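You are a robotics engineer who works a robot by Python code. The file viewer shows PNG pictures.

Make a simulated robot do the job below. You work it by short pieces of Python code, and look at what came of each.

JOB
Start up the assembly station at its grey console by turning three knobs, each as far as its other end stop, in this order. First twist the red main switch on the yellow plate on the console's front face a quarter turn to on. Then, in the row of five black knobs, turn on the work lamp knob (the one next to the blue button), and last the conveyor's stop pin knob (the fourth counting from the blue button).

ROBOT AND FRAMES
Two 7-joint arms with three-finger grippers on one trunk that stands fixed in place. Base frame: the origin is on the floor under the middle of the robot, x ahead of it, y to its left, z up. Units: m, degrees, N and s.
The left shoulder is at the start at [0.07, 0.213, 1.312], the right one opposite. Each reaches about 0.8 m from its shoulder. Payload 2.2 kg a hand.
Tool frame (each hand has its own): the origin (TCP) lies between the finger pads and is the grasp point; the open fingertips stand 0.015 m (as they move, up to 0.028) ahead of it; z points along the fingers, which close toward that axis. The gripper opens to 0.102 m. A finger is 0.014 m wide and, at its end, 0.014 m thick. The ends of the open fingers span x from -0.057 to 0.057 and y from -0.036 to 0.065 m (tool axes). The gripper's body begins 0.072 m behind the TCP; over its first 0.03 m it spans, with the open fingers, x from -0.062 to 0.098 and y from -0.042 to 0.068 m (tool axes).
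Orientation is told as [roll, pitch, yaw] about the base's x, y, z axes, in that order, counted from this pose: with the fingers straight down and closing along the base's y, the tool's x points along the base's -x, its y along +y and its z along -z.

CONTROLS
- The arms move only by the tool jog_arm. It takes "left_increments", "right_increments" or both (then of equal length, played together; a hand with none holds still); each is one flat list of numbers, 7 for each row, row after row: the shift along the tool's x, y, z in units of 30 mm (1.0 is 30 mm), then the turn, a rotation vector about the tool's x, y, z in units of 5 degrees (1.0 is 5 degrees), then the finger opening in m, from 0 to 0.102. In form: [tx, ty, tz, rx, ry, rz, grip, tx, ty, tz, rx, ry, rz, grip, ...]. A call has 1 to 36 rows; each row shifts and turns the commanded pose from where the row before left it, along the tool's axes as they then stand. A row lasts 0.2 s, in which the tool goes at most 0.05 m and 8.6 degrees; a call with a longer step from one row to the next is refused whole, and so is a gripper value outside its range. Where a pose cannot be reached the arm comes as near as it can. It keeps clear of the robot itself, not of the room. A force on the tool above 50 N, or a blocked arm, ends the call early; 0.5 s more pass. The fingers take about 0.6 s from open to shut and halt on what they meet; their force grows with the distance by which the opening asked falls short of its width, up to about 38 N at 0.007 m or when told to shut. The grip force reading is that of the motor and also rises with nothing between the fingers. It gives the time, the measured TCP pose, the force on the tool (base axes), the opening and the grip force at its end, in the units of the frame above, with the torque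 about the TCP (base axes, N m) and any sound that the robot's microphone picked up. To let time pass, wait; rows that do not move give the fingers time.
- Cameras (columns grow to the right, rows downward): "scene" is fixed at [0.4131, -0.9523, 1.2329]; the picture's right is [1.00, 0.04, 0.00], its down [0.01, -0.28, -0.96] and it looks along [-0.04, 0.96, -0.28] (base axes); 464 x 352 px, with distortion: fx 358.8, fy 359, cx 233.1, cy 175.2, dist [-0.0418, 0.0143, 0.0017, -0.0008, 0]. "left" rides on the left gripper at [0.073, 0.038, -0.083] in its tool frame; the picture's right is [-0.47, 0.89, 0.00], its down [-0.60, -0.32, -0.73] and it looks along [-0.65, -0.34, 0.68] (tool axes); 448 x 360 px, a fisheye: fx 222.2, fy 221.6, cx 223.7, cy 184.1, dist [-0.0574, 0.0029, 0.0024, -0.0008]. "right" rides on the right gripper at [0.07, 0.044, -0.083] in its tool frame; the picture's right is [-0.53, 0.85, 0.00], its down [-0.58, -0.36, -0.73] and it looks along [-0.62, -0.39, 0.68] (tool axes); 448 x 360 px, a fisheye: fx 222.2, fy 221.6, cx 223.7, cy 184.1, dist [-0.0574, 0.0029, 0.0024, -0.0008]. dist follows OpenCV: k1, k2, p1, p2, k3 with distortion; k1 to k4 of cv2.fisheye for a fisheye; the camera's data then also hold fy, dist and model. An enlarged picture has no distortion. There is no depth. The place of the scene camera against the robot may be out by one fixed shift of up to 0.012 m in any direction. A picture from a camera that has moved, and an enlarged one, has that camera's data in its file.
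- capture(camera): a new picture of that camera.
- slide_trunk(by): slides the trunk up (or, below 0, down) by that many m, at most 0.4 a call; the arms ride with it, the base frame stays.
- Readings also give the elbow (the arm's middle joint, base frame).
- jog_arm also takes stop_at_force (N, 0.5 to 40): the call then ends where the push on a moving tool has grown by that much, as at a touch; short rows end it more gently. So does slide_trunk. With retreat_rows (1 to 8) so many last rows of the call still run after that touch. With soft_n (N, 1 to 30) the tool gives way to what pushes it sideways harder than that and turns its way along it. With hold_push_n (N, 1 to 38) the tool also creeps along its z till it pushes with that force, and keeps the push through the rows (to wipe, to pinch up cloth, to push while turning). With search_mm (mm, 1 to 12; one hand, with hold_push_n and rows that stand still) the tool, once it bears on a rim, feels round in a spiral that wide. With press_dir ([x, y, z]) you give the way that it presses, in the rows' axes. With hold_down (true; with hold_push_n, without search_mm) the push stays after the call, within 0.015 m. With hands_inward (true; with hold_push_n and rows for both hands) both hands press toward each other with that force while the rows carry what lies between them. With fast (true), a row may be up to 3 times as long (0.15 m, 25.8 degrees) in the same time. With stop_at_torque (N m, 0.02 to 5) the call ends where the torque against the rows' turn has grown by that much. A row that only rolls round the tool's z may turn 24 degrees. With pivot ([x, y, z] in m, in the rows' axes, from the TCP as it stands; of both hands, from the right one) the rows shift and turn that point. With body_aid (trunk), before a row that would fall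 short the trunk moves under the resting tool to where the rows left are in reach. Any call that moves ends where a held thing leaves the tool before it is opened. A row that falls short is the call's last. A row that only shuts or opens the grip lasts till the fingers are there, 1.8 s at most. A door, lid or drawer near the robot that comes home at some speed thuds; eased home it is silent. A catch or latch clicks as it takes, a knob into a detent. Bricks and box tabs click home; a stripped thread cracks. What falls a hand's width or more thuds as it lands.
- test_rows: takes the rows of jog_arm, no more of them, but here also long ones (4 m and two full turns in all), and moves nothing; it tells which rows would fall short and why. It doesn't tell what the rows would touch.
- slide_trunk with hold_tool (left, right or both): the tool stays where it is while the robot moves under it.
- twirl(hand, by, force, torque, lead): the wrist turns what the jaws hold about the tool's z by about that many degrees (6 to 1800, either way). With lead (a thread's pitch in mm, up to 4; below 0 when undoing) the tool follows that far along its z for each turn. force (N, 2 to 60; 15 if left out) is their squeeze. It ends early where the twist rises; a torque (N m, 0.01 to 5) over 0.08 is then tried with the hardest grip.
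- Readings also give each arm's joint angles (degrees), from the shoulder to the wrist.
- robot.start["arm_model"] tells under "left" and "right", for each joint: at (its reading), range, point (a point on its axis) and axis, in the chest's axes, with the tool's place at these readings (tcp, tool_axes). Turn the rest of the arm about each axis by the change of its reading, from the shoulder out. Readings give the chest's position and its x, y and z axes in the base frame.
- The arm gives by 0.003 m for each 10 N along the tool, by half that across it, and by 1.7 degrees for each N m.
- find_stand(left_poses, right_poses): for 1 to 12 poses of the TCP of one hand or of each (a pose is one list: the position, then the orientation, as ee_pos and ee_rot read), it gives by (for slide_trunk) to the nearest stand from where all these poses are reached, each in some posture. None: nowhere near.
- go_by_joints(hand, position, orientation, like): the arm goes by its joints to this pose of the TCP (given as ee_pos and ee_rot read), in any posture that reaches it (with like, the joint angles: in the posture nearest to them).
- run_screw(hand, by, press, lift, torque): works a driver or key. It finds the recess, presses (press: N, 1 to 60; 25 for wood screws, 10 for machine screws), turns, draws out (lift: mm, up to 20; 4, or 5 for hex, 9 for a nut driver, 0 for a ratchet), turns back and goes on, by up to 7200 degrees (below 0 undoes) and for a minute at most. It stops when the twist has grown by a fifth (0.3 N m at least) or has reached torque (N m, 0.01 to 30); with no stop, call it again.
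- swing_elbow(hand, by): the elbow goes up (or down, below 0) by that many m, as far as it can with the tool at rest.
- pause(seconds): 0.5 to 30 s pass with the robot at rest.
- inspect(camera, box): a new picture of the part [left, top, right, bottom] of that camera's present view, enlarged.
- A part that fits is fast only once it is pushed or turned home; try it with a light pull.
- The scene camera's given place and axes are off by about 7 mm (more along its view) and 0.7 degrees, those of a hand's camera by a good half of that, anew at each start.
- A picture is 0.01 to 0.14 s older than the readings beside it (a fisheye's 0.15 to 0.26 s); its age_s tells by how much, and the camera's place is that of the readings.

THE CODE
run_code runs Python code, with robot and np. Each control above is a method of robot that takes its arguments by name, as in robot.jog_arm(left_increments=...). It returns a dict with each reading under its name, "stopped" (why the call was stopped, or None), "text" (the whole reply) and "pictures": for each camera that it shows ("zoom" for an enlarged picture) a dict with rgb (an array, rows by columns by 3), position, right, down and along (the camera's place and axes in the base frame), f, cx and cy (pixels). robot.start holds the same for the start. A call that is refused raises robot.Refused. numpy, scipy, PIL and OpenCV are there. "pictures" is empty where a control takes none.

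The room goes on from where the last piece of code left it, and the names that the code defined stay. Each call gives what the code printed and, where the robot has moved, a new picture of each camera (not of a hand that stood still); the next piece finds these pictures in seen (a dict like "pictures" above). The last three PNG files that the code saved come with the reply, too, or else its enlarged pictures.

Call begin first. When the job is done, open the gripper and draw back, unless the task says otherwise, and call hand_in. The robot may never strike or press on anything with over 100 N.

Request:
begin()

```text
The code runs in /workdir/runs/start0.
time_s: 0.0
left_ee_pos: [0.4536, -0.022, 1.2774]
left_ee_rot: [0.0, 0.0, 0.1]
left_ft_force: [0.4, -0.2, -0.2]
left_ft_torque: [0.01, -0.01, 0.01]
left_opening: 0.1
left_gripper_force: 0.1
left_joint angles: [114.5, 8.7, -89.4, 79.0, -66.9, 98.5, -107.8]
left_elbow: [0.3462, 0.2296, 1.435]
right_ee_pos: [0.3271, -0.3295, 1.2362]
right_ee_rot: [0.0, 0.0, 0.0]
right_ft_force: [-0.5, -0.2, -0.3]
right_ft_torque: [-0.01, -0.02, 0.02]
right_opening: 0.0998
right_gripper_force: 0.0
right_joint angles: [-3.2, 109.7, 22.2, 126.3, -63.1, 92.6, -138.6]
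right_elbow: [0.1045, -0.4922, 1.4254]
trunk travel left (down, up): [-0.85, 0.09]
chest position: [0.0003, -0.0, 1.3126]
chest axes: [[1.0, -0.0002, 0.0], [0.0002, 1.0, 0.0], [0.0, 0.0, 1.0]]
at 0 s; pictures: scene, right, left
```

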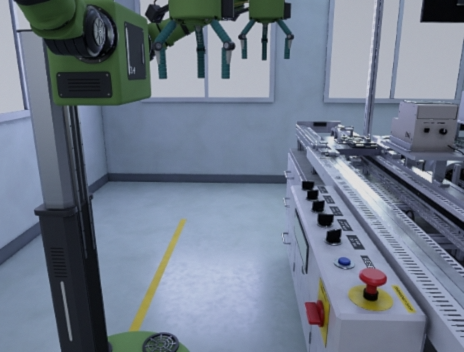

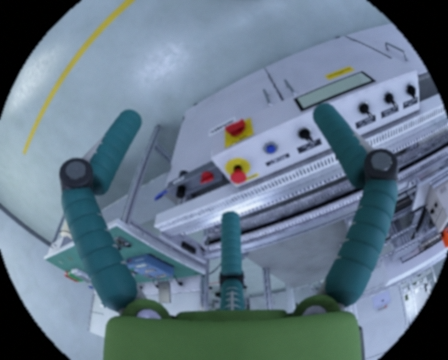

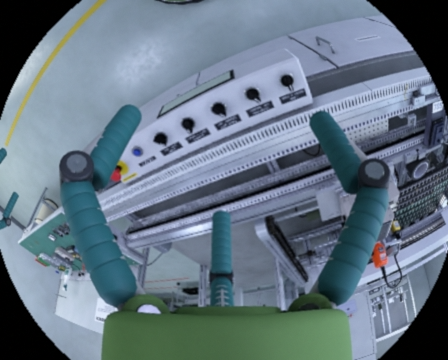

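```python
import json
s=robot.start
for k,v in s.items():
    if k=='pictures':
        for c,p in v.items():
            print(c,{a:(b if a!='rgb' else b.shape) for a,b in p.items()})
    elif k!='text': print(k,v)
r=robot.inspect(camera='scene',box=[270,160,430,352])
print(r['text'])
print({a:(b if a!='rgb' else b.shape) for a,b in r['pictures']['zoom'].items()})
z1=r['pictures']['zoom']
r=robot.inspect(camera='right',box=[200,70,430,200])
z2=r['pictures']['zoom']
r=robot.inspect(camera='left',box=[100,50,330,190])
z3=r['pictures']['zoom']
```

```text
stopped None
time_s 0.0
left_ee_pos [0.4536, -0.022, 1.2774]
left_ee_rot [0.0, 0.0, 0.1]
left_ft_force [0.4, -0.2, -0.2]
left_ft_torque [0.01, -0.01, 0.01]
left_opening 0.1
left_gripper_force 0.1
left_joint angles [114.5, 8.7, -89.4, 79.0, -66.9, 98.5, -107.8]
left_elbow [0.3462, 0.2296, 1.435]
right_ee_pos [0.3271, -0.3295, 1.2362]
right_ee_rot [0.0, 0.0, 0.0]
right_ft_force [-0.5, -0.2, -0.3]
right_ft_torque [-0.01, -0.02, 0.02]
right_opening 0.0998
right_gripper_force 0.0
right_joint angles [-3.2, 109.7, 22.2, 126.3, -63.1, 92.6, -138.6]
right_elbow [0.1045, -0.4922, 1.4254]
trunk travel left (down, up) [-0.85, 0.09]
chest position [0.0003, -0.0, 1.3126]
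chest axes [[1.0, -0.0002, 0.0], [0.0002, 1.0, 0.0], [0.0, 0.0, 1.0]]
scene {'position': array([ 0.4131, -0.9523,  1.2329]), 'right': array([0.9993, 0.0371, 0.    ]), 'down': array([ 0.0103, -0.2778, -0.9606]), 'along': array([-0.0356,  0.9599, -0.278 ]), 'f': 358.8, 'cx': 233.1, 'cy': 175.2, 'fy': 359.0, 'dist': array([-0.0418,  0.0143,  0.0017, -0.0008,  0.    ]), 'model': 'radial', 'age_s': 0.021, 'rgb': (352, 464, 3)}
right {'position': array([ 0.2571, -0.284 ,  1.3178]), 'right': array([ 5.342e-01,  8.454e-01, -5.000e-04]), 'down': array([ 0.5771, -0.3642,  0.731 ]), 'along': array([ 0.6178, -0.3908, -0.6824]), 'f': 222.2, 'cx': 223.7, 'cy': 184.1, 'fy': 221.6, 'dist': array([-0.0574,  0.0029,  0.0024, -0.0008]), 'model': 'fisheye', 'age_s': 0.171, 'rgb': (360, 448, 3)}
left {'position': array([0.3815, 0.0173, 1.3596]), 'right': array([ 0.4661,  0.8848, -0.0012]), 'down': array([ 0.6035, -0.3169,  0.7316]), 'along': array([ 0.6469, -0.3417, -0.6816]), 'f': 222.2, 'cx': 223.7, 'cy': 184.1, 'fy': 221.6, 'dist': array([-0.0574,  0.0029,  0.0024, -0.0008]), 'model': 'fisheye', 'age_s': 0.161, 'rgb': (360, 448, 3)}
arm_model {'left': {'at': [114.45, 8.65, -89.4, 78.99, -66.9, 98.54, -107.78], 'range': [[-66.0, 170.0], [-23.0, 147.0], [-147.0, 147.0], [2.0, 144.0], [-164.0, 164.0], [-115.0, 115.0], [-172.0, 172.0]], 'point': [[0.07, 0.1462, 0.0], [0.07, 0.2133, 0.0], [0.1514, 0.2269, 0.037], [0.3452, 0.2302, 0.1255], [0.3968, 0.156, 0.1499], [0.454, -0.0222, 0.178], [0.454, -0.0222, 0.123]], 'axis': [[0.0, -1.0, 0.0], [-0.4139, 0.0, 0.9103], [-0.9, -0.1504, -0.4092], [0.4153, -0.0103, -0.9096], [-0.3021, 0.9416, -0.1486], [0.9522, 0.3055, 0.0], [0.0, 0.0001, 1.0]], 'slides': [False, False, False, False, False, False, False], 'tcp': [0.454, -0.0223, -0.0355], 'tool_axes':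 [[-1.0, 0.0, 0.0], [0.0, 1.0, -0.0001], [0.0, -0.0001, -1.0]]}, 'right': {'at': [-3.18, 109.71, 22.25, 126.33, -63.13, 92.62, -138.6], 'range': [[-66.0, 170.0], [-23.0, 147.0], [-147.0, 147.0], [2.0, 144.0], [-164.0, 164.0], [-115.0, 115.0], [-172.0, 172.0]], 'point': [[0.07, -0.1462, 0.0], [0.07, -0.2133, 0.0], [0.0717, -0.2985, 0.0305], [0.1028, -0.4936, 0.1103], [0.186, -0.4543, 0.1273], [0.3279, -0.3293, 0.136], [0.3279, -0.3293, 0.081]], 'axis': [[0.0, -1.0, 0.0], [-0.9985, 0.0, 0.0555], [0.0187, -0.9414, 0.3367], [-0.3296, 0.3121, 0.891], [0.7493, 0.6606, 0.0458], [-0.6613, 0.7501, -0.0001], [0.0001, -0.0001, -1.0]], 'slides': [False, False, False, False, False, False, False], 'tcp': [0.3279, -0.3293, -0.0775], 'tool_axes': [[-1.0, 0.0001, -0.0001], [0.0001, 1.0, -0.0001], [0.0001, -0.0001, -1.0]]}}
1.82 times; it has an f, cx and cy of its own
{'position': array([ 0.4131, -0.9523,  1.2329]), 'right': array([0.9993, 0.0371, 0.    ]), 'down': array([ 0.0103, -0.2778, -0.9606]), 'along': array([-0.0356,  0.9599, -0.278 ]), 'f': 651.6, 'cx': 29.1, 'cy': 28.1, 'age_s': 0.021, 'rgb': (354, 464, 3)}
at 0 s; pictures: 002_zoom.png, 003_zoom.png, 004_zoom.png
```

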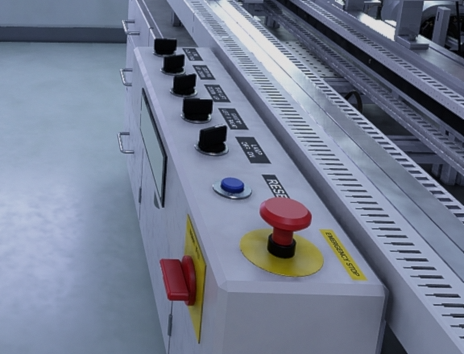

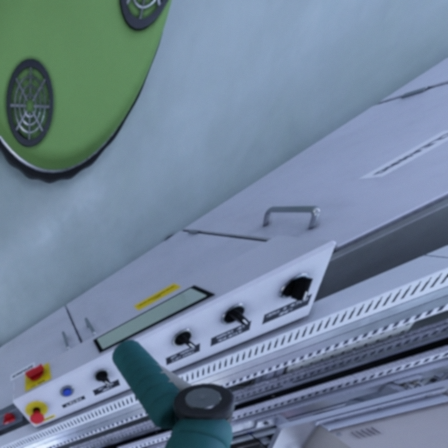

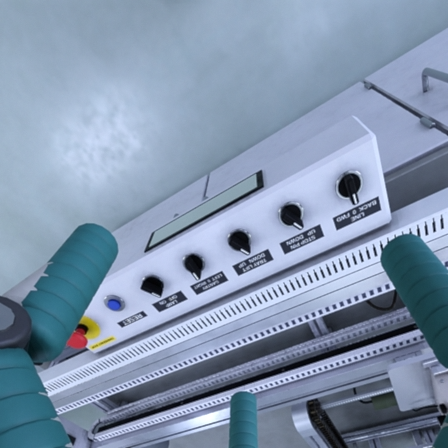

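```python
import cv2
from PIL import Image, ImageDraw
from scipy.spatial.transform import Rotation as Rot
def ray(p,u,v):
    if p.get('model')=='fisheye':
        K=np.array([[p['f'],0,p['cx']],[0,p['fy'],p['cy']],[0,0,1]])
        x,y=cv2.fisheye.undistortPoints(np.array([[[u,v]]],float),K,np.array(p['dist'],float))[0,0]
    elif p.get('model')=='radial':
        K=np.array([[p['f'],0,p['cx']],[0,p['fy'],p['cy']],[0,0,1]])
        x,y=cv2.undistortPoints(np.array([[[u,v]]],float),K,np.array(p['dist'],float))[0,0]
    else:
        x=(u-p['cx'])/p['f']; y=(v-p['cy'])/p.get('fy',p['f'])
    d=np.array(p['right'])*x+np.array(p['down'])*y+np.array(p['along'])
    return np.array(p['position']),d/np.linalg.norm(d)
def proj(p,X):
    d=np.array(X,float)-p['position']
    c=np.array([d@p['right'],d@p['down'],d@p['along']])
    K=np.array([[p['f'],0,p['cx']],[0,p.get('fy',p['f']),p['cy']],[0,0,1]])
    if p.get('model')=='fisheye':
        return cv2.fisheye.projectPoints(c.reshape(1,1,3),np.zeros(3),np.zeros(3),K,np.array(p['dist'],float))[0][0,0]
    if p.get('model')=='radial':
        return cv2.projectPoints(c.reshape(1,1,3),np.zeros(3),np.zeros(3),K,np.array(p['dist'],float))[0][0,0]
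    return np.array([K[0,0]*c[0]/c[2]+K[0,2],K[1,1]*c[1]/c[2]+K[1,2]])
def tri(*obs):
    A=np.zeros((3,3));b=np.zeros(3);rs=[]
    for p,u,v in obs:
        o,d=ray(p,u,v);M=np.eye(3)-np.outer(d,d);A+=M;b+=M@o;rs.append((o,M))
    X=np.linalg.solve(A,b)
    return X,[round(float(np.linalg.norm(M@(X-o))),4) for o,M in rs]
np.set_printoptions(precision=4,suppress=True)
for nm,a,b in [('blue',(232,185),(114,304)),('k1',(212,137),(151,286)),('k2',(197,108),(193,264)),('k3',(184,83),(239,241)),('k4',(173,63),(291,214)),('k5',(165,46),(349,185)),('estop',(286,211),(77,340))]:
    print(nm,tri((z1,*a),(z3,*b)))
print('sw',tri((z1,176,279),(z2,36,372)))
print('blue',tri((z1,232,185),(z2,67,391)))
za=robot.inspect(camera='scene',box=[290,265,370,345])['pictures']['zoom']
zb=robot.inspect(camera='right',box=[205,105,285,185])['pictures']['zoom']
zc=robot.inspect(camera='left',box=[140,85,260,165])['pictures']['zoom']
```

```text
blue (array([ 0.5908, -0.3661,  0.9017]), [0.0028, 0.0028])
k1 (array([ 0.5897, -0.2754,  0.9098]), [0.0044, 0.0044])
k2 (array([ 0.5903, -0.1887,  0.9076]), [0.0055, 0.0055])
k3 (array([ 0.5901, -0.1035,  0.9083]), [0.0056, 0.0056])
k4 (array([ 0.5895, -0.0179,  0.9076]), [0.006, 0.006])
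k5 (array([0.5904, 0.0655, 0.9075]), [0.0068, 0.0068])
estop (array([ 0.6072, -0.465 ,  0.934 ]), [0.0026, 0.0026])
sw (array([ 0.5337, -0.4184,  0.8317]), [0.0007, 0.0007])
blue (array([ 0.5935, -0.3594,  0.8975]), [0.0024, 0.0024])
at 0 s; pictures: 005_zoom.png, 006_zoom.png, 007_zoom.png
```

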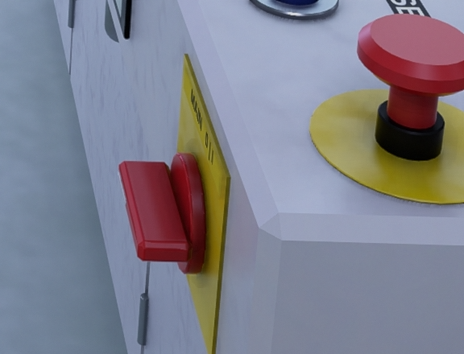

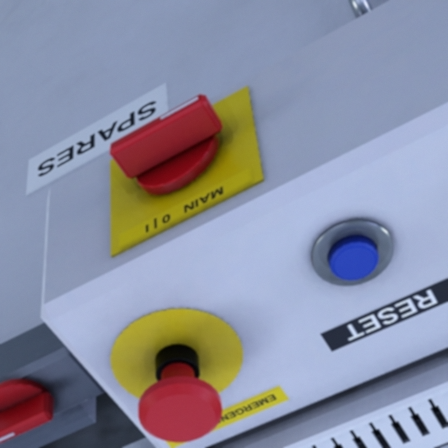

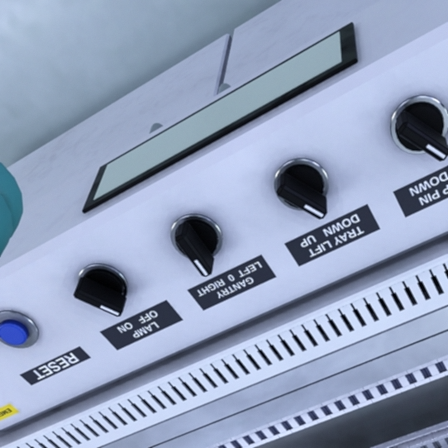

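```python
R0=np.diag([-1.,1,-1])
def R_of(rpy): return Rot.from_euler('xyz',rpy,degrees=True).as_matrix()@R0
def rpy_of(R): return Rot.from_matrix(R@R0.T).as_euler('xyz',degrees=True)
def Rz(a): return Rot.from_euler('z',a,degrees=True).as_matrix()
def Rx(a): return Rot.from_euler('x',a,degrees=True).as_matrix()
def Ry(a): return Rot.from_euler('y',a,degrees=True).as_matrix()
RA=np.array([[0,1,0],[0,0,1],[1,0,0]],float).T
print(RA, rpy_of(RA), rpy_of(RA@Rz(90)))
def P(p,R): return [float(x) for x in p]+[float(x) for x in rpy_of(R)]
import warnings; warnings.filterwarnings('ignore')
for nm,Rb in [('A',RA),('B',RA@Rz(180))]:
    ps=[P([0.44,-0.42,0.83],Rb)]+[P([0.53,-0.42,0.83],Rb@Rz(a)) for a in (0,45,90,100)]
    r=robot.find_stand(right_poses=ps); print(nm,r['text'])
r=robot.find_stand(right_poses=[P([0.59,-0.275,0.91],R_of([0,0,a])) for a in (45,0,-45)]); print(r['text'])
r=robot.find_stand(left_poses=[P([0.59,-0.018,0.91],R_of([0,0,a])) for a in (45,0,-45)]); print(r['text'])
print(r)
```

```text
solution.py:74: UserWarning: Gimbal lock detected. Setting third angle to zero since it is not possible to uniquely determine all angles.
[[0. 0. 1.]
 [1. 0. 0.]
 [0. 1. 0.]] [ 90.   0. -90.] [180.  90.   0.]
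A by: -0.2
B by: -0.2
by: -0.2
by: None
{'stopped': None, 'text': 'by: None', 'by': None, 'pictures': {}}
at 0 s; pictures: scene
```

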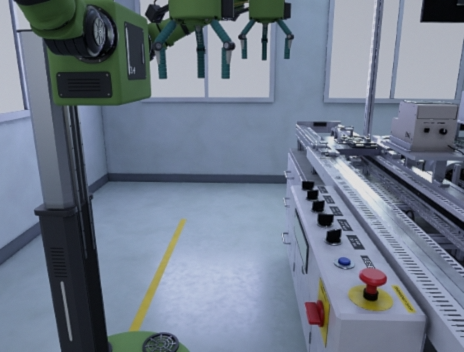

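```python
from scipy.optimize import least_squares
AM=robot.start['arm_model']
def fk(hand,q,chest_z):
    m=AM[hand]; T=np.eye(4); pts=[]
    for i in range(7):
        a=np.array(m['axis'][i]);a/=np.linalg.norm(a);p=np.array(m['point'][i])
        pts.append(T[:3,:3]@p+T[:3,3]+[0,0,chest_z])
        Ri=Rot.from_rotvec(a*np.radians(q[i]-m['at'][i])).as_matrix()
        Ti=np.eye(4);Ti[:3,:3]=Ri;Ti[:3,3]=p-Ri@p
        T=T@Ti
    return T[:3,:3]@np.array(m['tcp'])+T[:3,3]+[0,0,chest_z], T[:3,:3]@np.array(m['tool_axes']).T, pts
def ik(hand,p,R,chest_z,q0,w=0.002):
    rg=np.array(AM[hand]['range']);mid=rg.mean(1);hw=(rg[:,1]-rg[:,0])/2
    def f(q):
        a,B,_=fk(hand,q,chest_z)
        return np.r_[(a-p)*5,Rot.from_matrix(B@R.T).as_rotvec(),w*((q-mid)/hw)**3]
    s=least_squares(f,np.clip(q0,rg[:,0]+1,rg[:,1]-1),bounds=(rg[:,0],rg[:,1]),max_nfev=60)
    return s.x,float(np.linalg.norm(s.fun[:6]))
qR=np.array(robot.start['right_joint angles']);qL=np.array(robot.start['left_joint angles'])
np.set_printoptions(precision=3,suppress=True,linewidth=150)
for cz in (1.1,1.0,0.9):
  for nm,Rb in [('A',RA),('B',RA@Rz(180))]:
    q=qR
    for p,a in (([0.43,-0.42,0.83],0),([0.53,-0.42,0.83],0),([0.53,-0.42,0.83],95)):
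        q,e=ik('right',np.array(p),Rb@Rz(a),cz,q);print(cz,nm,a,q.round(0),round(e,4),fk('right',q,cz)[2][3])
for cz in (1.2,1.1,1.0):
  for p,h in (([0.59,-0.275,0.91],'right'),([0.59,-0.018,0.91],'right'),([0.59,-0.018,0.91],'left')):
    q,e=ik(h,np.array(p),R0,cz,qR if h=='right' else qL);print(cz,h,p,q.round(0),round(e,4),fk(h,q,cz)[2][3])
```

```text
1.1 A 0 [   2.   87.  -63.  113.  -78.  -63. -119.] 0.0 [ 0.085 -0.513  1.059]
1.1 A 0 [  19.   75.  -62.   99.  -74.  -46. -122.] 0.0 [ 0.116 -0.499  1.008]
1.1 A 95 [ -8.  65. -23.  99. -81. -31. -32.] 0.0 [ 0.076 -0.482  0.96 ]
1.1 B 0 [  33.  102.  -61.  127. -164.   29. -172.] 0.7445 [ 0.06  -0.513  1.141]
1.1 B 0 [ 120.   79. -147.  109. -164.   27. -172.] 0.661 [ 0.146 -0.506  1.116]
1.1 B 95 [ -14.   38.    8.   99. -153.   -2. -163.] 0.0 [ 0.039 -0.4    0.863]
1.0 A 0 [ -35.   31.   35.  128. -120.   15. -106.] 0.0 [-0.056 -0.381  0.781]
1.0 A 0 [  -9.   30.   23.  114. -129.   24. -106.] 0.0 [ 0.055 -0.373  0.743]
1.0 A 95 [  -3.   18.   30.  114. -123.   35.  -27.] 0.0 [ 0.08  -0.321  0.717]
1.0 B 0 [  48.  113.  -65.  137. -164.   29. -172.] 0.5629 [ 0.011 -0.502  1.071]
1.0 B 0 [  -8.  102.  -10.  119. -164.   29. -172.] 0.5047 [ 0.106 -0.509  1.055]
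1.0 B 95 [ -15.   42.   17.  114. -154.   15. -156.] 0.0 [ 0.041 -0.423  0.783]
0.9 A 0 [ -24.   33.   47.  138. -124.   38.  -91.] 0.0 [-0.012 -0.393  0.67 ]
0.9 A 0 [   2.   31.   29.  123. -135.   45.  -96.] 0.0 [ 0.105 -0.382  0.651]
0.9 A 95 [   6.   25.   32.  123. -133.   50.   -8.] 0.0 [ 0.124 -0.355  0.638]
0.9 B 0 [  55.  120.  -62.  141. -164.   25. -172.] 0.3587 [-0.03  -0.486  0.986]
0.9 B 0 [  16.  107.  -24.  124. -164.   28. -172.] 0.3306 [ 0.075 -0.505  0.98 ]
0.9 B 95 [ 148.  111. -147.  123. -164.   21. -117.] 0.0714 [ 0.041 -0.5    0.808]
1.2 right [0.59, -0.275, 0.91] [ -66.  147.   32.   79.  -56.   48. -155.] 0.1796 [ 0.319 -0.365  1.284]
1.2 right [0.59, -0.018, 0.91] [ -66.  147.   49.  102.  -78.   38. -119.] 0.711 [ 0.32  -0.359  1.291]
1.2 left [0.59, -0.018, 0.91] [  83.   -9.  -94.   31.  -91.   82. -140.] 0.0 [0.361 0.138 1.161]
1.1 right [0.59, -0.275, 0.91] [ -66.  147.   48.   68.  -60.   72. -157.] 0.039 [ 0.32 -0.36  1.19]
1.1 right [0.59, -0.018, 0.91] [ -66.  147.   62.   98.  -74.   53. -122.] 0.57 [ 0.319 -0.356  1.196]
1.1 left [0.59, -0.018, 0.91] [  95.   -7.  -96.   36.  -82.   90. -138.] 0.0 [0.365 0.149 1.121]
1.0 right [0.59, -0.275, 0.91] [ -66.  147.   67.   58.  -68.   92. -158.] 0.0139 [ 0.319 -0.355  1.099]
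1.0 right [0.59, -0.018, 0.91] [ -66.  147.   76.   92.  -72.   68. -123.] 0.5287 [ 0.318 -0.354  1.103]
1.0 left [0.59, -0.018, 0.91] [ 104.  -16.  -93.   16.  -80.  101. -148.] 0.0002 [0.345 0.104 1.066]
at 0 s; pictures: none, as the robot has not moved
```

```python
last={}
def upd(r):
    for k,v in r.items():
        if k not in('pictures','text'): last[k]=v
    return r
upd(robot.start)
def pose(h): return np.array(last[h+'_ee_pos']),R_of(last[h+'_ee_rot'])
def show(r,h=None):
    print('t',r.get('time_s'),'stopped:',r.get('stopped'))
    for hh in ([h] if h else ['left','right']):
        print(' ',hh,*[f"{k}={r.get(hh+'_'+k)}" for k in ('ee_pos','ee_rot','ft_force','ft_torque','opening','gripper_force','joint angles','elbow')])
    for k,v in r.items():
        if not k.startswith(('left_','right_','chest','trunk')) and k not in ('text','pictures','time_s','stopped'): print('  ',k,v)
def rows_to(p0,R0_,p1,R1,grip,step=0.03,astep=6,n=None):
    rv=Rot.from_matrix(R0_.T@R1).as_rotvec()
    if n is None: n=int(max(1,np.ceil(np.linalg.norm(p1-p0)/step),np.ceil(np.degrees(np.linalg.norm(rv))/astep)))
    rows=[];Rc=R0_.copy()
    for i in range(n):
        d=Rc.T@((p1-p0)/n)
        rows+=[*(d/0.03),*(np.degrees(rv/n)/5),grip]
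        Rc=Rc@Rot.from_rotvec(rv/n).as_matrix()
    return [float(x) for x in rows]
def move(h,p,R,grip,step=0.03,astep=6,test=False,**kw):
    p0,Rr=pose(h)
    rows=rows_to(p0,Rr,np.array(p,float),R,grip,step,astep)
    if test:
        r=robot.test_rows(**{h+'_increments':rows});print(r['text']);return r
    r=upd(robot.jog_arm(**{h+'_increments':rows},**kw));show(r,h);return r
r=upd(robot.slide_trunk(by=-0.2));print(r['text'])
move('right',[0.42,-0.42,0.83],RA,0.1,test=True)
```

```text
time_s: 3.1
left_ee_pos: [0.4544, -0.0224, 1.0773]
left_ee_rot: [0.0, 0.0, 0.1]
left_ft_force: [0.0, -0.1, -1.2]
left_ft_torque: [0.01, -0.01, 0.03]
left_opening: 0.1
left_gripper_force: 0.0
left_joint angles: [114.3, 8.7, -89.4, 79.1, -67.0, 98.4, -107.8]
left_elbow: [0.3434, 0.2339, 1.2384]
right_ee_pos: [0.328, -0.33, 1.0374]
right_ee_rot: [0.0, 0.0, 0.0]
right_ft_force: [0.3, -1.0, -0.1]
right_ft_torque: [0.0, -0.04, 0.0]
right_opening: 0.0998
right_gripper_force: 0.2
right_joint angles: [-2.9, 109.8, 21.8, 126.4, -63.2, 92.4, -138.6]
right_elbow: [0.1035, -0.4922, 1.2251]
trunk travel left (down, up): [-0.65, 0.29]
chest position: [0.0017, 0.0003, 1.1144]
chest axes: [[1.0, 0.0, 0.0003], [0.0, 1.0, -0.0001], [-0.0003, 0.0001, 1.0]]
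every row is in reach
at 3 s; pictures: scene, right, left
```

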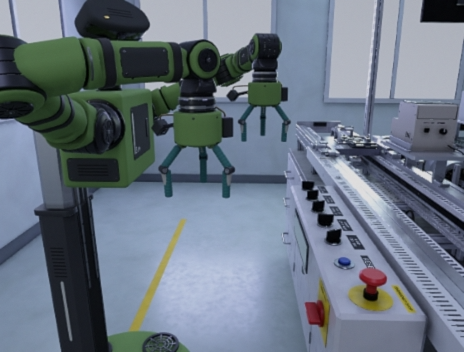

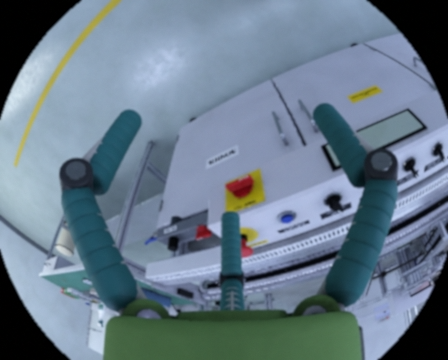

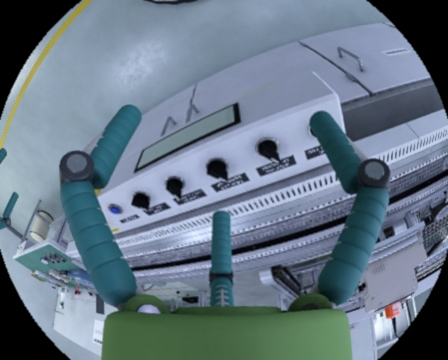

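```python
def zoom(cam,X,half=30):
    p=robot.capture(camera=cam)['pictures'][cam]
    u,v=proj(p,X)
    H,W=p['rgb'].shape[:2]
    u=min(max(u,half),W-half);v=min(max(v,half),H-half)
    return robot.inspect(camera=cam,box=[int(round(u-half)),int(round(v-half)),int(round(u+half)),int(round(v+half))])['pictures']['zoom']
SW=np.array([0.534,-0.42,0.83])
zs1=zoom('right',SW,36)
zl1=zoom('left',[0.59,-0.018,0.905],36)
move('right',[0.42,-0.42,0.83],RA,0.1)
zs2=zoom('right',SW,40)
```

```text
t 7.6 stopped: None
  right ee_pos=[0.4208, -0.4194, 0.8275] ee_rot=[89.9, 0.0, -90.0] ft_force=[0.2, -0.1, -0.7] ft_torque=[0.0, 0.01, -0.01] opening=0.0998 gripper_force=0.0 joint angles=[-11.7, -5.8, 50.1, 110.8, -92.4, 49.8, -168.4] elbow=[0.0265, -0.2052, 0.8147]
   right joints allow a turn about the tool's z of [340.0, 0.0]
at 8 s; pictures: scene, right, 017_zoom.png, 019_zoom.png, 022_zoom.png
```

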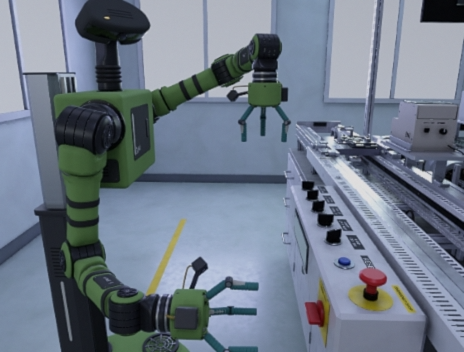

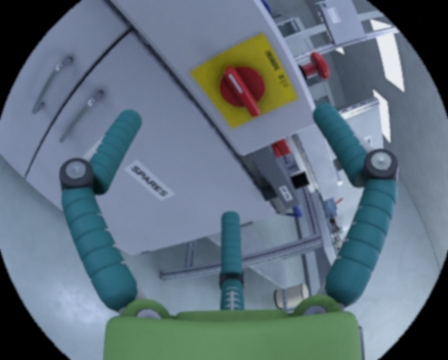

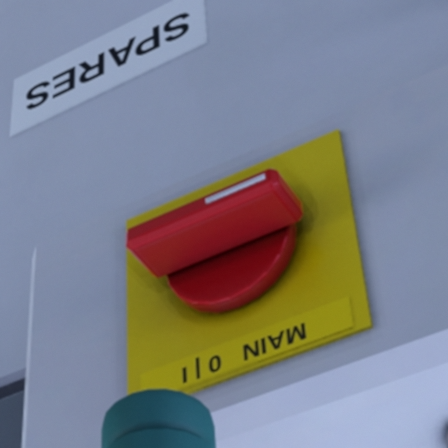

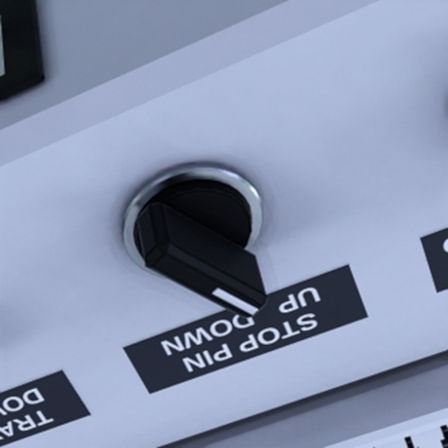

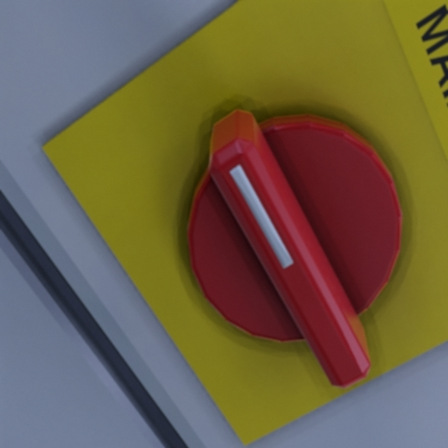

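```python
np.set_printoptions(precision=4,suppress=True,linewidth=150)
print('mark in',tri((zs1,206,201),(zs2,287,267)))
print('mark out',tri((zs1,265,177),(zs2,236,167)))
print('plate BL',tri((zs1,339,131),(zs2,43,146)))
print('plate BR',tri((zs1,127,220),(zs2,245,444)))
print('plate TL',tri((zs1,371,326),(zb,263,180),(za,186,54)))
print('plate TR',tri((zb,111,256),(za,229,178)))
move('right',[0.46,-0.42,0.83],RA,0.1)
zs3=zoom('right',SW+[0.008,0,0],64)
```

```text
mark in (array([ 0.51  , -0.4162,  0.8438]), [0.0039, 0.0039])
mark out (array([ 0.5104, -0.3968,  0.8443]), [0.004, 0.004])
plate BL (array([ 0.537 , -0.3814,  0.8102]), [0.0044, 0.0044])
plate BR (array([ 0.5332, -0.4578,  0.8117]), [0.0037, 0.0037])
plate TL (array([ 0.5477, -0.3813,  0.8785]), [0.0011, 0.0015, 0.0006])
plate TR (array([ 0.5472, -0.4625,  0.8778]), [0.0009, 0.0009])
t 8.4 stopped: None
  right ee_pos=[0.4593, -0.4204, 0.8308] ee_rot=[89.9, -0.1, -89.9] ft_force=[0.6, 0.0, -1.3] ft_torque=[-0.01, 0.01, -0.01] opening=0.0998 gripper_force=0.1 joint angles=[-6.3, -3.6, 47.3, 107.4, -97.6, 47.9, -165.9] elbow=[0.0555, -0.2173, 0.8103]
   right joints allow a turn about the tool's z of [230.0, 0.0]
at 8 s; pictures: scene, right, 026_zoom.png
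```

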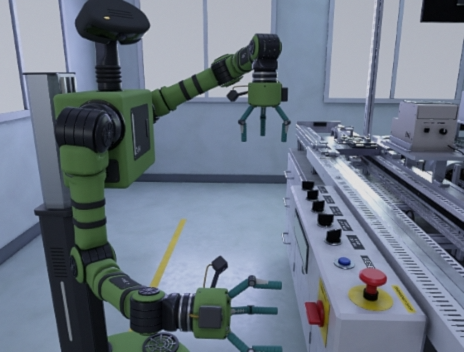

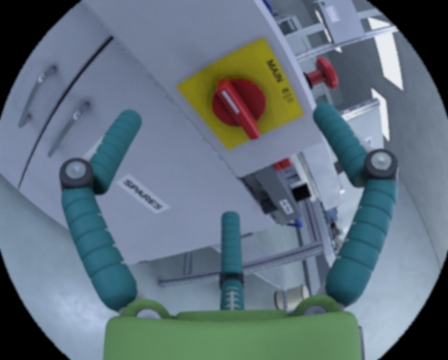

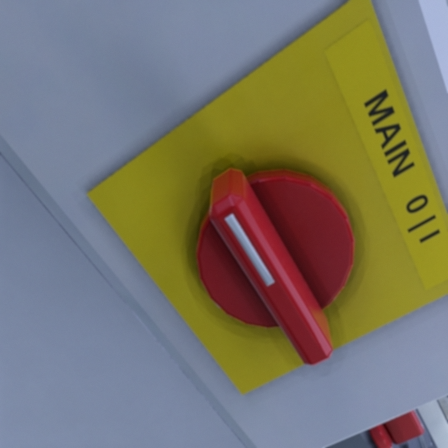

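```python
views=[]
def snap(h,X,half):
    z=zoom(h,X,half); p,R=pose(h); z['tp']=p;z['tR']=R; return z
PC=np.array([0.547,-0.42,0.84])
views.append(snap('right',PC,78))
for p,a in (([0.46,-0.42,0.838],50),([0.46,-0.42,0.838],100),([0.41,-0.42,0.838],100)):
    move('right',p,RA@Rz(a),0.1)
    views.append(snap('right',PC,78 if p[0]>0.44 else 60))
Image.fromarray(np.vstack([np.hstack([v['rgb'] for v in views[:2]]),np.hstack([v['rgb'] for v in views[2:]])])).save('m.png')
```

```text
t 10.7 stopped: None
  right ee_pos=[0.4608, -0.4176, 0.8387] ee_rot=[90.2, 50.3, -90.1] ft_force=[-0.7, -0.4, -0.3] ft_torque=[0.01, -0.04, -0.02] opening=0.0998 gripper_force=0.2 joint angles=[-3.9, -6.0, 49.8, 108.6, -100.2, 51.1, -115.0] elbow=[0.0674, -0.2047, 0.8097]
   right joints allow a turn about the tool's z of [150.0, -60.0]
t 12.9 stopped: None
  right ee_pos=[0.4589, -0.4223, 0.8375] ee_rot=[-89.7, 80.3, 90.3] ft_force=[-0.4, 0.7, 0.6] ft_torque=[-0.01, 0.0, 0.01] opening=0.0998 gripper_force=0.0 joint angles=[-0.8, -7.6, 53.7, 107.9, -101.8, 55.6, -66.5] elbow=[0.0815, -0.1951, 0.8126]
   right joints allow a turn about the tool's z of [130.0, -100.0]
t 14.0 stopped: None
  right ee_pos=[0.4094, -0.4201, 0.8367] ee_rot=[-89.2, 80.0, 90.9] ft_force=[0.3, 0.4, -0.5] ft_torque=[0.04, 0.0, -0.01] opening=0.1003 gripper_force=0.0 joint angles=[-7.6, -9.9, 57.0, 113.5, -96.1, 58.1, -66.9] elbow=[0.0481, -0.1859, 0.8125]
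   right joints allow a turn about the tool's z of [140.0, -100.0]
at 14 s; pictures: scene, right, m.png
```

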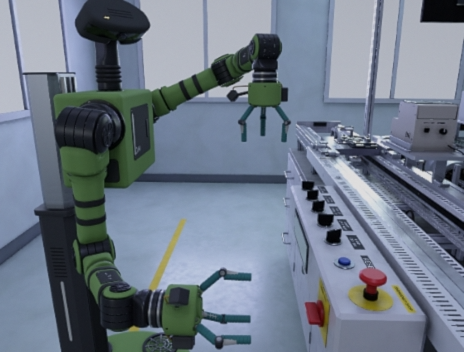

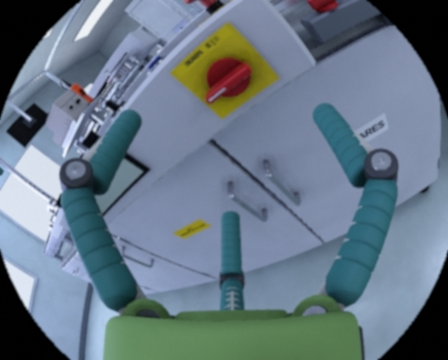

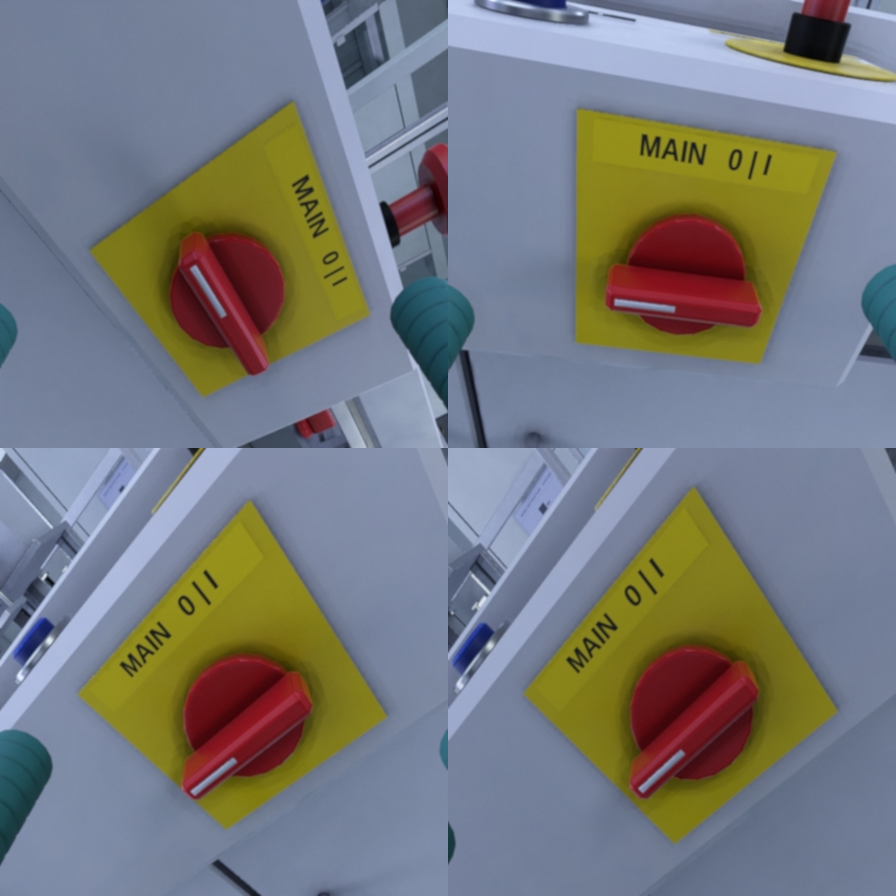

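```python
zs1['tp']=np.array([0.328,-0.33,1.0374]);zs1['tR']=R_of([0,0,0])
zs2['tp']=np.array([0.4208,-0.4194,0.8275]);zs2['tR']=R_of([89.9,0,-90])
zb['tp']=np.array(robot.start['right_ee_pos']);zb['tR']=R_of([0,0,0])
obs=[]
def add(L,v,d,off=(0,0)):
    for k,(u,w) in d.items(): L.append((v,k,u-off[0],w-off[1]))
add(obs,views[0],dict(TL=(293,101),TR=(370,314),BL=(91,250),BR=(204,397),mo=(194,267),mi=(222,317)))
add(obs,views[1],dict(TL=(577,109),TR=(836,151),BL=(576,343),BR=(761,363),mo=(615,302),mi=(675,309)),(448,0))
add(obs,views[2],dict(TL=(78,692),TR=(250,501),BL=(226,828),BR=(387,715),mo=(193,793),mi=(235,761)),(0,448))
add(obs,views[3],dict(TL=(524,693),TR=(695,487),BL=(674,843),BR=(838,712),mo=(640,790),mi=(683,753)),(448,448))
add(obs,zs1,dict(BL=(339,131),BR=(127,220),TL=(371,326),mo=(265,177),mi=(206,201)))
add(obs,zs2,dict(BL=(43,146),BR=(245,444),mo=(236,167),mi=(287,267)))
add(obs,zb,dict(TL=(263,180),TR=(111,256),BL=(248,86)))
def corr(v,c):
    tR=v['tR'];D=tR@Rot.from_rotvec(c[3:6]).as_matrix()@tR.T
    w=dict(v);w['position']=v['position']+tR@c[:3]
    for k in('right','down','along'):w[k]=D@v[k]
    return w
def bundle(obs,c0=np.zeros(6)):
    names=sorted({o[1] for o in obs})
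    X0=[tri(*[(v,u,w) for v,k,u,w in obs if k==n])[0] for n in names]
    def f(x):
        out=[]
        for v,k,u,w in obs:
            o,d=ray(corr(v,x[:6]),u,w);X=x[6+3*names.index(k):][:3]
            out+=list(np.cross(X-o,d)/0.0005)
        return np.r_[out,x[:3]/0.003,x[3:6]/0.008]
    s=least_squares(f,np.r_[c0,np.ravel(X0)],x_scale=0.001)
    print('cal',s.x[:3],np.degrees(s.x[3:6]),'rms mm',np.sqrt(np.mean(s.fun[:-6]**2))*0.5)
    pts={n:s.x[6+3*i:][:3] for i,n in enumerate(names)}
    for n in names:print(n,pts[n])
    return s.x[:6],pts
calR,ptsS=bundle(obs)
print('centre',np.mean([ptsS[k] for k in('TL','TR','BL','BR')],0))
```

```text
cal [-0.0008 -0.0019 -0.0044] [0.0105 0.3091 0.6016] rms mm 0.7501919454897706
BL [ 0.5395 -0.3842  0.807 ]
BR [ 0.5403 -0.4648  0.8051]
TL [ 0.5412 -0.3847  0.8868]
TR [ 0.5412 -0.4657  0.8852]
mi [ 0.514  -0.4204  0.8403]
mo [ 0.5138 -0.4003  0.8412]
centre [ 0.5405 -0.4248  0.846 ]
at 14 s; pictures: none, as the robot has not moved
```

```python
def bundle2(obs,extra,c0=np.zeros(6),pr=True):
    names=sorted({o[1] for o in obs})
    X0=[tri(*[(v,u,w) for v,k,u,w in obs if k==n])[0] for n in names]
    vs=[]
    for o in obs:
        if not any(o[0] is v for v in vs): vs.append(o[0])
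    idx=[[i for i,v in enumerate(vs) if v is o[0]][0] for o in obs]
    nP=len(names)
    def cv(x,i):
        e=x[6+3*nP+6*i:][:6]
        return corr(vs[i],x[:6]+e)
    def f(x):
        out=[];C=[cv(x,i) for i in range(len(vs))]
        pts={n:x[6+3*i:][:3] for i,n in enumerate(names)}
        for (v,k,u,w),i in zip(obs,idx):
            o,d=ray(C[i],u,w);X=pts[k]
            out+=list(np.cross(X-o,d)/(np.linalg.norm(X-o)*1.0/v['f']))
        e=x[6+3*nP:].reshape(-1,6)
        return np.r_[out,x[:3]/0.003,x[3:6]/0.008,(e[:,:3]/0.0006).ravel(),(e[:,3:]/0.002).ravel(),extra(pts)]
    s=least_squares(f,np.r_[c0,np.ravel(X0),np.zeros(6*len(vs))],x_scale=0.001)
    x=s.x
    print('cal',x[:3],np.degrees(x[3:6]),'rms px',np.sqrt(np.mean(s.fun[:3*len(obs)]**2)))
    print('per view',np.round(x[6+3*nP:].reshape(-1,6)*1000,1))
    pts={n:x[6+3*i:][:3] for i,n in enumerate(names)}
    for n in names:print(n,pts[n])
    return x[:6],pts,[cv(x,i) for i in range(len(vs))]
ex=lambda p:np.array([p['TL'][2]-p['TR'][2],p['BL'][2]-p['BR'][2],p['TL'][1]-p['BL'][1],p['TR'][1]-p['BR'][1],p['TL'][0]-p['BL'][0],p['TR'][0]-p['BR'][0]])/0.0002
calR,ptsS,CV=bundle2(obs,ex,calR)
cen=np.mean([ptsS[k] for k in('TL','TR','BL','BR')],0);print(cen)
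def overlay(v,curves,scale=2):
    im=Image.fromarray(v['rgb']).resize((v['rgb'].shape[1]*scale,v['rgb'].shape[0]*scale),Image.BICUBIC);d=ImageDraw.Draw(im)
    for c,col in curves:
        d.line([tuple((proj(v,X)+0.5)*scale) for X in c],fill=col,width=1)
    return np.array(im)
def rect_plane(v,origin,e1,e2,half,n=400):
    g=np.linspace(-half,half,n);A,B=np.meshgrid(g,g)
    X=origin+A[...,None]*np.array(e1)+B[...,None]*np.array(e2)-v['position']
    z=X@v['along'];u=v['f']*(X@v['right'])/z+v['cx'];w=v['f']*(X@v['down'])/z+v['cy']
    im=cv2.remap(v['rgb'],u.astype('f4'),w.astype('f4'),cv2.INTER_CUBIC)
    im=Image.fromarray(im);d=ImageDraw.Draw(im)
    d.line([(n/2,0),(n/2,n)],fill=(0,255,0));d.line([(0,n/2),(n,n/2)],fill=(0,255,0))
    for k in np.arange(-int(half*100),int(half*100)+1):
        t=n/2+k*0.01/half*n/2
        d.line([(t,n/2-5),(t,n/2+5)],fill=(0,255,0));d.line([(n/2-5,t),(n/2+5,t)],fill=(0,255,0))
    return np.array(im)
zc_=ptsS['mi'][2]
Image.fromarray(np.vstack([np.hstack([rect_plane(CV[i],np.array([xx,cen[1],zc_]),[0,-1,0],[0,0,-1],0.04) for i in (0,1,2)]) for xx in (ptsS['mi'][0],cen[0]-0.006)])).save('m.png')
```

```text
cal [ 0.0006 -0.0024 -0.0017] [ 0.3526  0.0615 -0.2055] rms px 0.5612726066923202
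per view [[-0.2  0.4 -0.4 -0.8 -0.9  1.4]
 [-1.4  0.2 -0.3 -1.1 -2.7  0.5]
 [-0.3 -0.3  0.3  1.3 -0.3 -3.6]
 [ 0.4 -0.1 -0.   0.5  1.  -1. ]
 [ 0.2 -0.6 -0.1  1.4 -0.2  2.4]
 [ 1.5  0.4  0.6 -0.7  4.  -0.2]
 [-0.1  0.  -0.1 -0.2 -0.9  0.2]]
BL [ 0.5422 -0.384   0.8057]
BR [ 0.5422 -0.4647  0.8056]
TL [ 0.5423 -0.384   0.886 ]
TR [ 0.5424 -0.4647  0.8859]
mi [ 0.5155 -0.42    0.8403]
mo [ 0.5153 -0.3999  0.8409]
[ 0.5423 -0.4243  0.8458]
at 14 s; pictures: m.png
```

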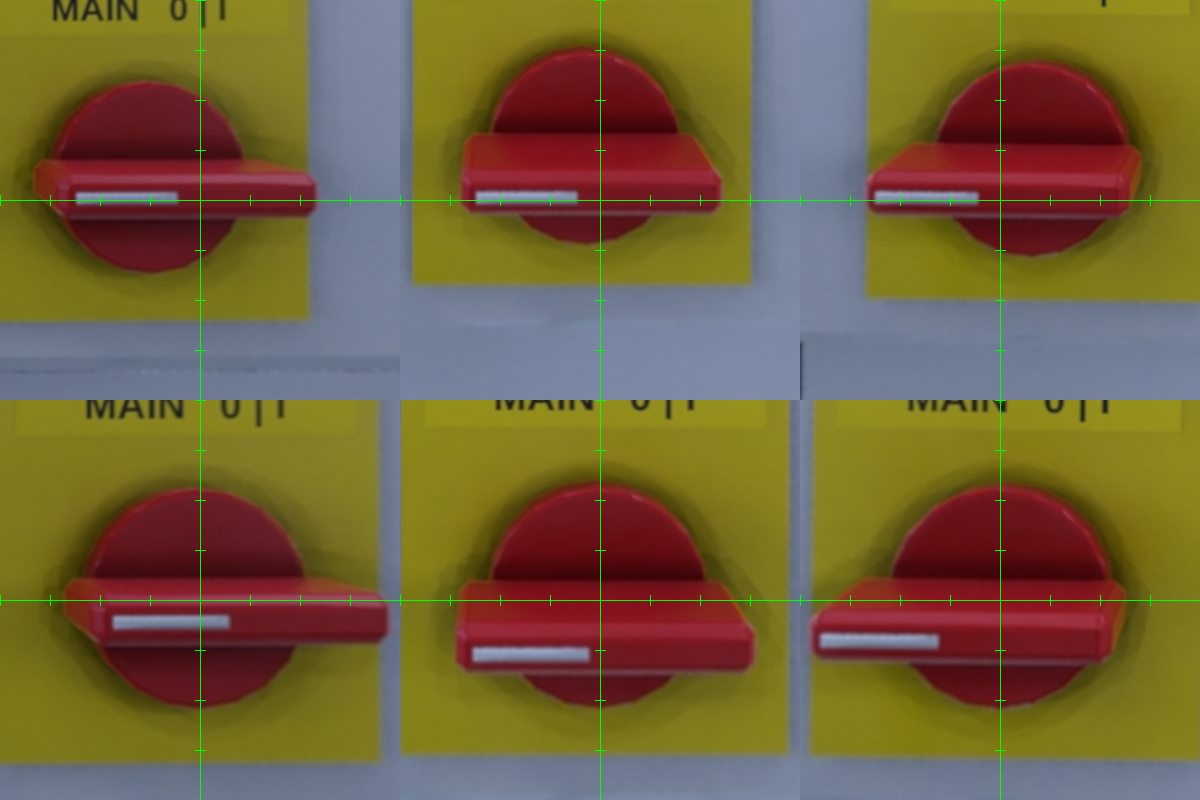

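```python
AX=np.array([0.5153,-0.4241,0.8407])
move('right',[0.45,AX[1],AX[2]],RA,0.1)
ims=[];fz=[]
for g in (0.04,0.01):
    r=upd(robot.jog_arm(right_increments=[0,0,0,0,0,0,g]*2));show(r,'right')
    p,R=pose('right')
    a=zoom('scene',p+[0.01,0,0],36); b=snap('right',p+[0.015,0,0],60)
    fz.append((a,b))
    cs=[([p+R@[0,-0.03,d],p+R@[0,0.03,d]],(255,0,0)) for d in (0,0.028)]+[([p+R@[0,0,-0.03],p+R@[0,0,0.09]],(255,255,0))]
    cs2=[([p+R@[0.01*np.cos(t),0.01*np.sin(t),d] for t in np.linspace(0,6.3,30)],(255,0,0)) for d in (0,0.028)]+[cs[-1]]
    ims.append(np.hstack([np.array(Image.fromarray(overlay(a,cs,1)).resize((590,448))),overlay(corr(b,calR),cs2,1)]))
Image.fromarray(np.vstack(ims)).save('m.png')
```

```text
t 17.8 stopped: None
  right ee_pos=[0.4512, -0.4253, 0.8414] ee_rot=[90.1, -0.2, -89.7] ft_force=[-0.1, -0.6, 0.0] ft_torque=[0.01, 0.03, -0.02] opening=0.0995 gripper_force=0.1 joint angles=[-6.0, -4.3, 49.7, 109.3, -98.0, 50.6, -164.6] elbow=[0.0575, -0.2137, 0.8102]
   right joints allow a turn about the tool's z of [210.0, -10.0]
t 18.7 stopped: None
  right ee_pos=[0.4511, -0.4253, 0.8414] ee_rot=[90.3, 0.1, -89.9] ft_force=[0.4, -1.1, 0.6] ft_torque=[-0.04, 0.02, 0.0] opening=0.0385 gripper_force=0.0 joint angles=[-6.0, -4.3, 49.7, 109.3, -98.0, 50.6, -164.2] elbow=[0.0575, -0.2137, 0.8102]
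   right joints allow a turn about the tool's z of [210.0, -10.0]
t 19.7 stopped: None
  right ee_pos=[0.4511, -0.4253, 0.8414] ee_rot=[90.3, 0.1, -89.9] ft_force=[1.2, 0.2, -0.4] ft_torque=[0.03, 0.02, 0.0] opening=0.0085 gripper_force=0.1 joint angles=[-6.0, -4.3, 49.7, 109.3, -98.0, 50.6, -164.2] elbow=[0.0575, -0.2137, 0.8102]
   right joints allow a turn about the tool's z of [210.0, -10.0]
at 20 s; pictures: scene, right, m.png
```

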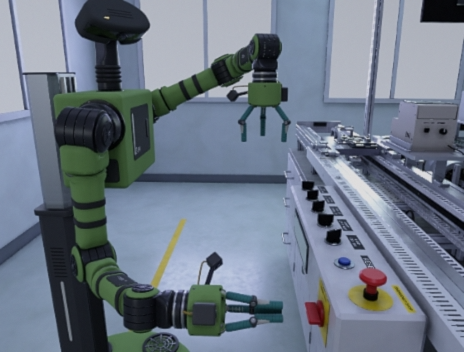

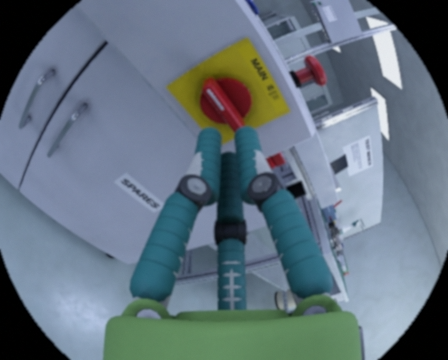

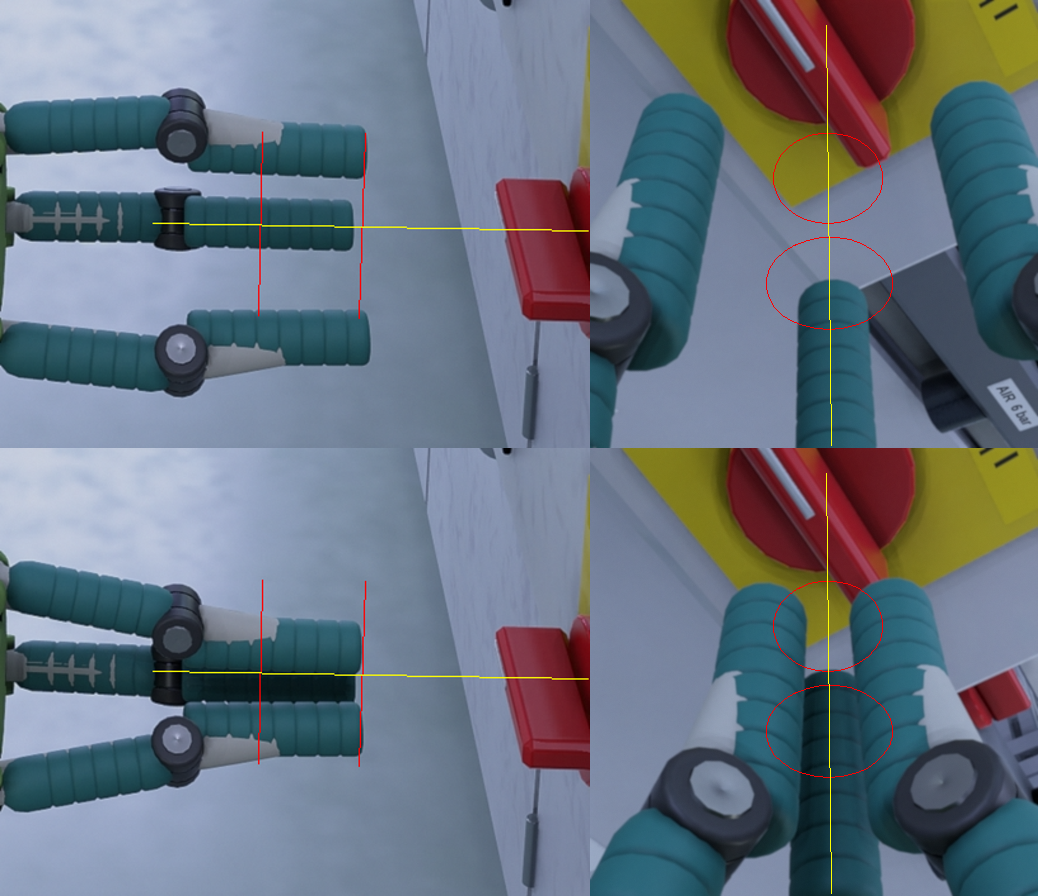

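```python
OFF=0.0038
r=upd(robot.jog_arm(right_increments=[0,0,0,0,0,0,0.04]*2))
tgt=np.array([0.478,AX[1],AX[2]-OFF])
move('right',tgt,RA,0.04,step=0.01)
tgt[0]=0.503
move('right',tgt,RA,0.04,step=0.005,stop_at_force=6)
p,R=pose('right')
a=zoom('scene',p+[0.02,0,0],36); b=snap('right',p+[0.02,0,0],70)
```

```text
t 21.7 stopped: None
  right ee_pos=[0.4784, -0.4231, 0.8368] ee_rot=[89.8, 0.0, -89.8] ft_force=[-0.7, -0.3, 1.5] ft_torque=[0.0, -0.04, 0.0] opening=0.0383 gripper_force=0.2 joint angles=[-2.7, -2.9, 47.3, 105.5, -100.6, 48.7, -164.3] elbow=[0.0757, -0.2221, 0.8111]
   right joints allow a turn about the tool's z of [180.0, -10.0]
t 23.2 stopped: None
  right ee_pos=[0.5019, -0.4237, 0.8363] ee_rot=[90.0, 0.3, -90.4] ft_force=[-0.8, 0.3, -0.2] ft_torque=[-0.04, -0.03, -0.01] opening=0.0383 gripper_force=0.0 joint angles=[1.2, -2.3, 46.0, 102.1, -103.3, 47.2, -164.3] elbow=[0.0954, -0.2234, 0.8131]
   right joints allow a turn about the tool's z of [170.0, -10.0]
at 23 s; pictures: scene, right, 056_zoom.png, 058_zoom.png
```

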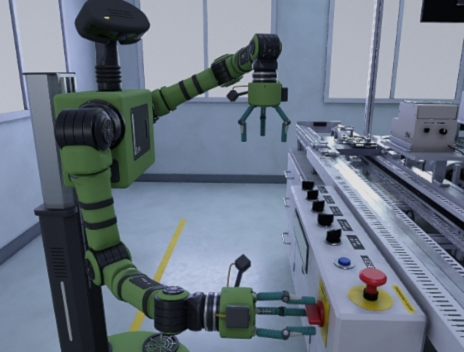

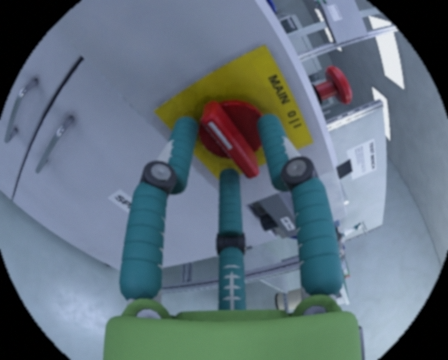

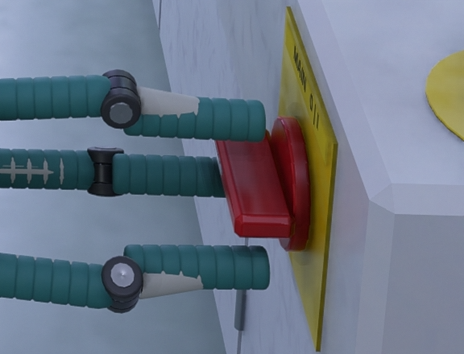

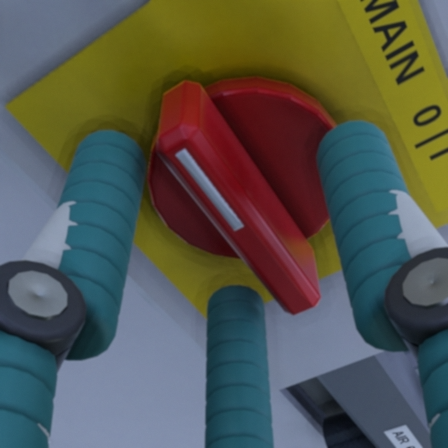

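```python
def brief(r,h):
    g=lambda k:r.get(h+'_'+k)
    ex={k:v for k,v in r.items() if not k.startswith(('left_','right_','chest','trunk')) and k not in ('text','pictures','time_s','stopped') and 'joints allow' not in k}
    print(r['time_s'],r['stopped'],g('ee_pos'),g('ee_rot'),'F',g('ft_force'),'T',g('ft_torque'),'op',g('opening'),g('gripper_force'),'j7',g('joint angles')[6],ex)
def jog(h,rows,**kw):
    r=upd(robot.jog_arm(**{h+'_increments':[float(x) for x in rows]},**kw));brief(r,h);return r
jog('right',[0,0,0.002/0.03,0,0,0,0.04],stop_at_force=5)
for g in (0.024,0.017,0.012):
    jog('right',[0,0,0,0,0,0,g]*3)
p,R=pose('right')
a=zoom('scene',p+[0.02,0,0],36); b=snap('right',p+[0.02,0,0],70)
```

```text
23.9 None [0.5054, -0.4247, 0.8368] [90.0, 0.3, -90.4] F [-0.5, -0.4, 0.2] T [-0.02, 0.0, 0.0] op 0.0383 0.1 j7 -164.3 {}
24.8 None [0.5055, -0.4247, 0.8368] [90.0, 0.3, -90.4] F [0.2, -0.7, -0.3] T [-0.01, 0.01, 0.01] op 0.0226 0.1 j7 -164.3 {}
25.8 None [0.5055, -0.4248, 0.8364] [90.0, 0.3, -90.4] F [-1.2, 0.6, -0.2] T [0.02, 0.0, -0.01] op 0.0152 0.1 j7 -164.4 {}
26.8 None [0.5055, -0.4248, 0.8363] [90.0, 0.3, -90.4] F [-0.5, 0.2, -0.3] T [0.01, 0.02, 0.0] op 0.0143 21.6 j7 -164.4 {}
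at 27 s; pictures: scene, right, 065_zoom.png, 067_zoom.png
```

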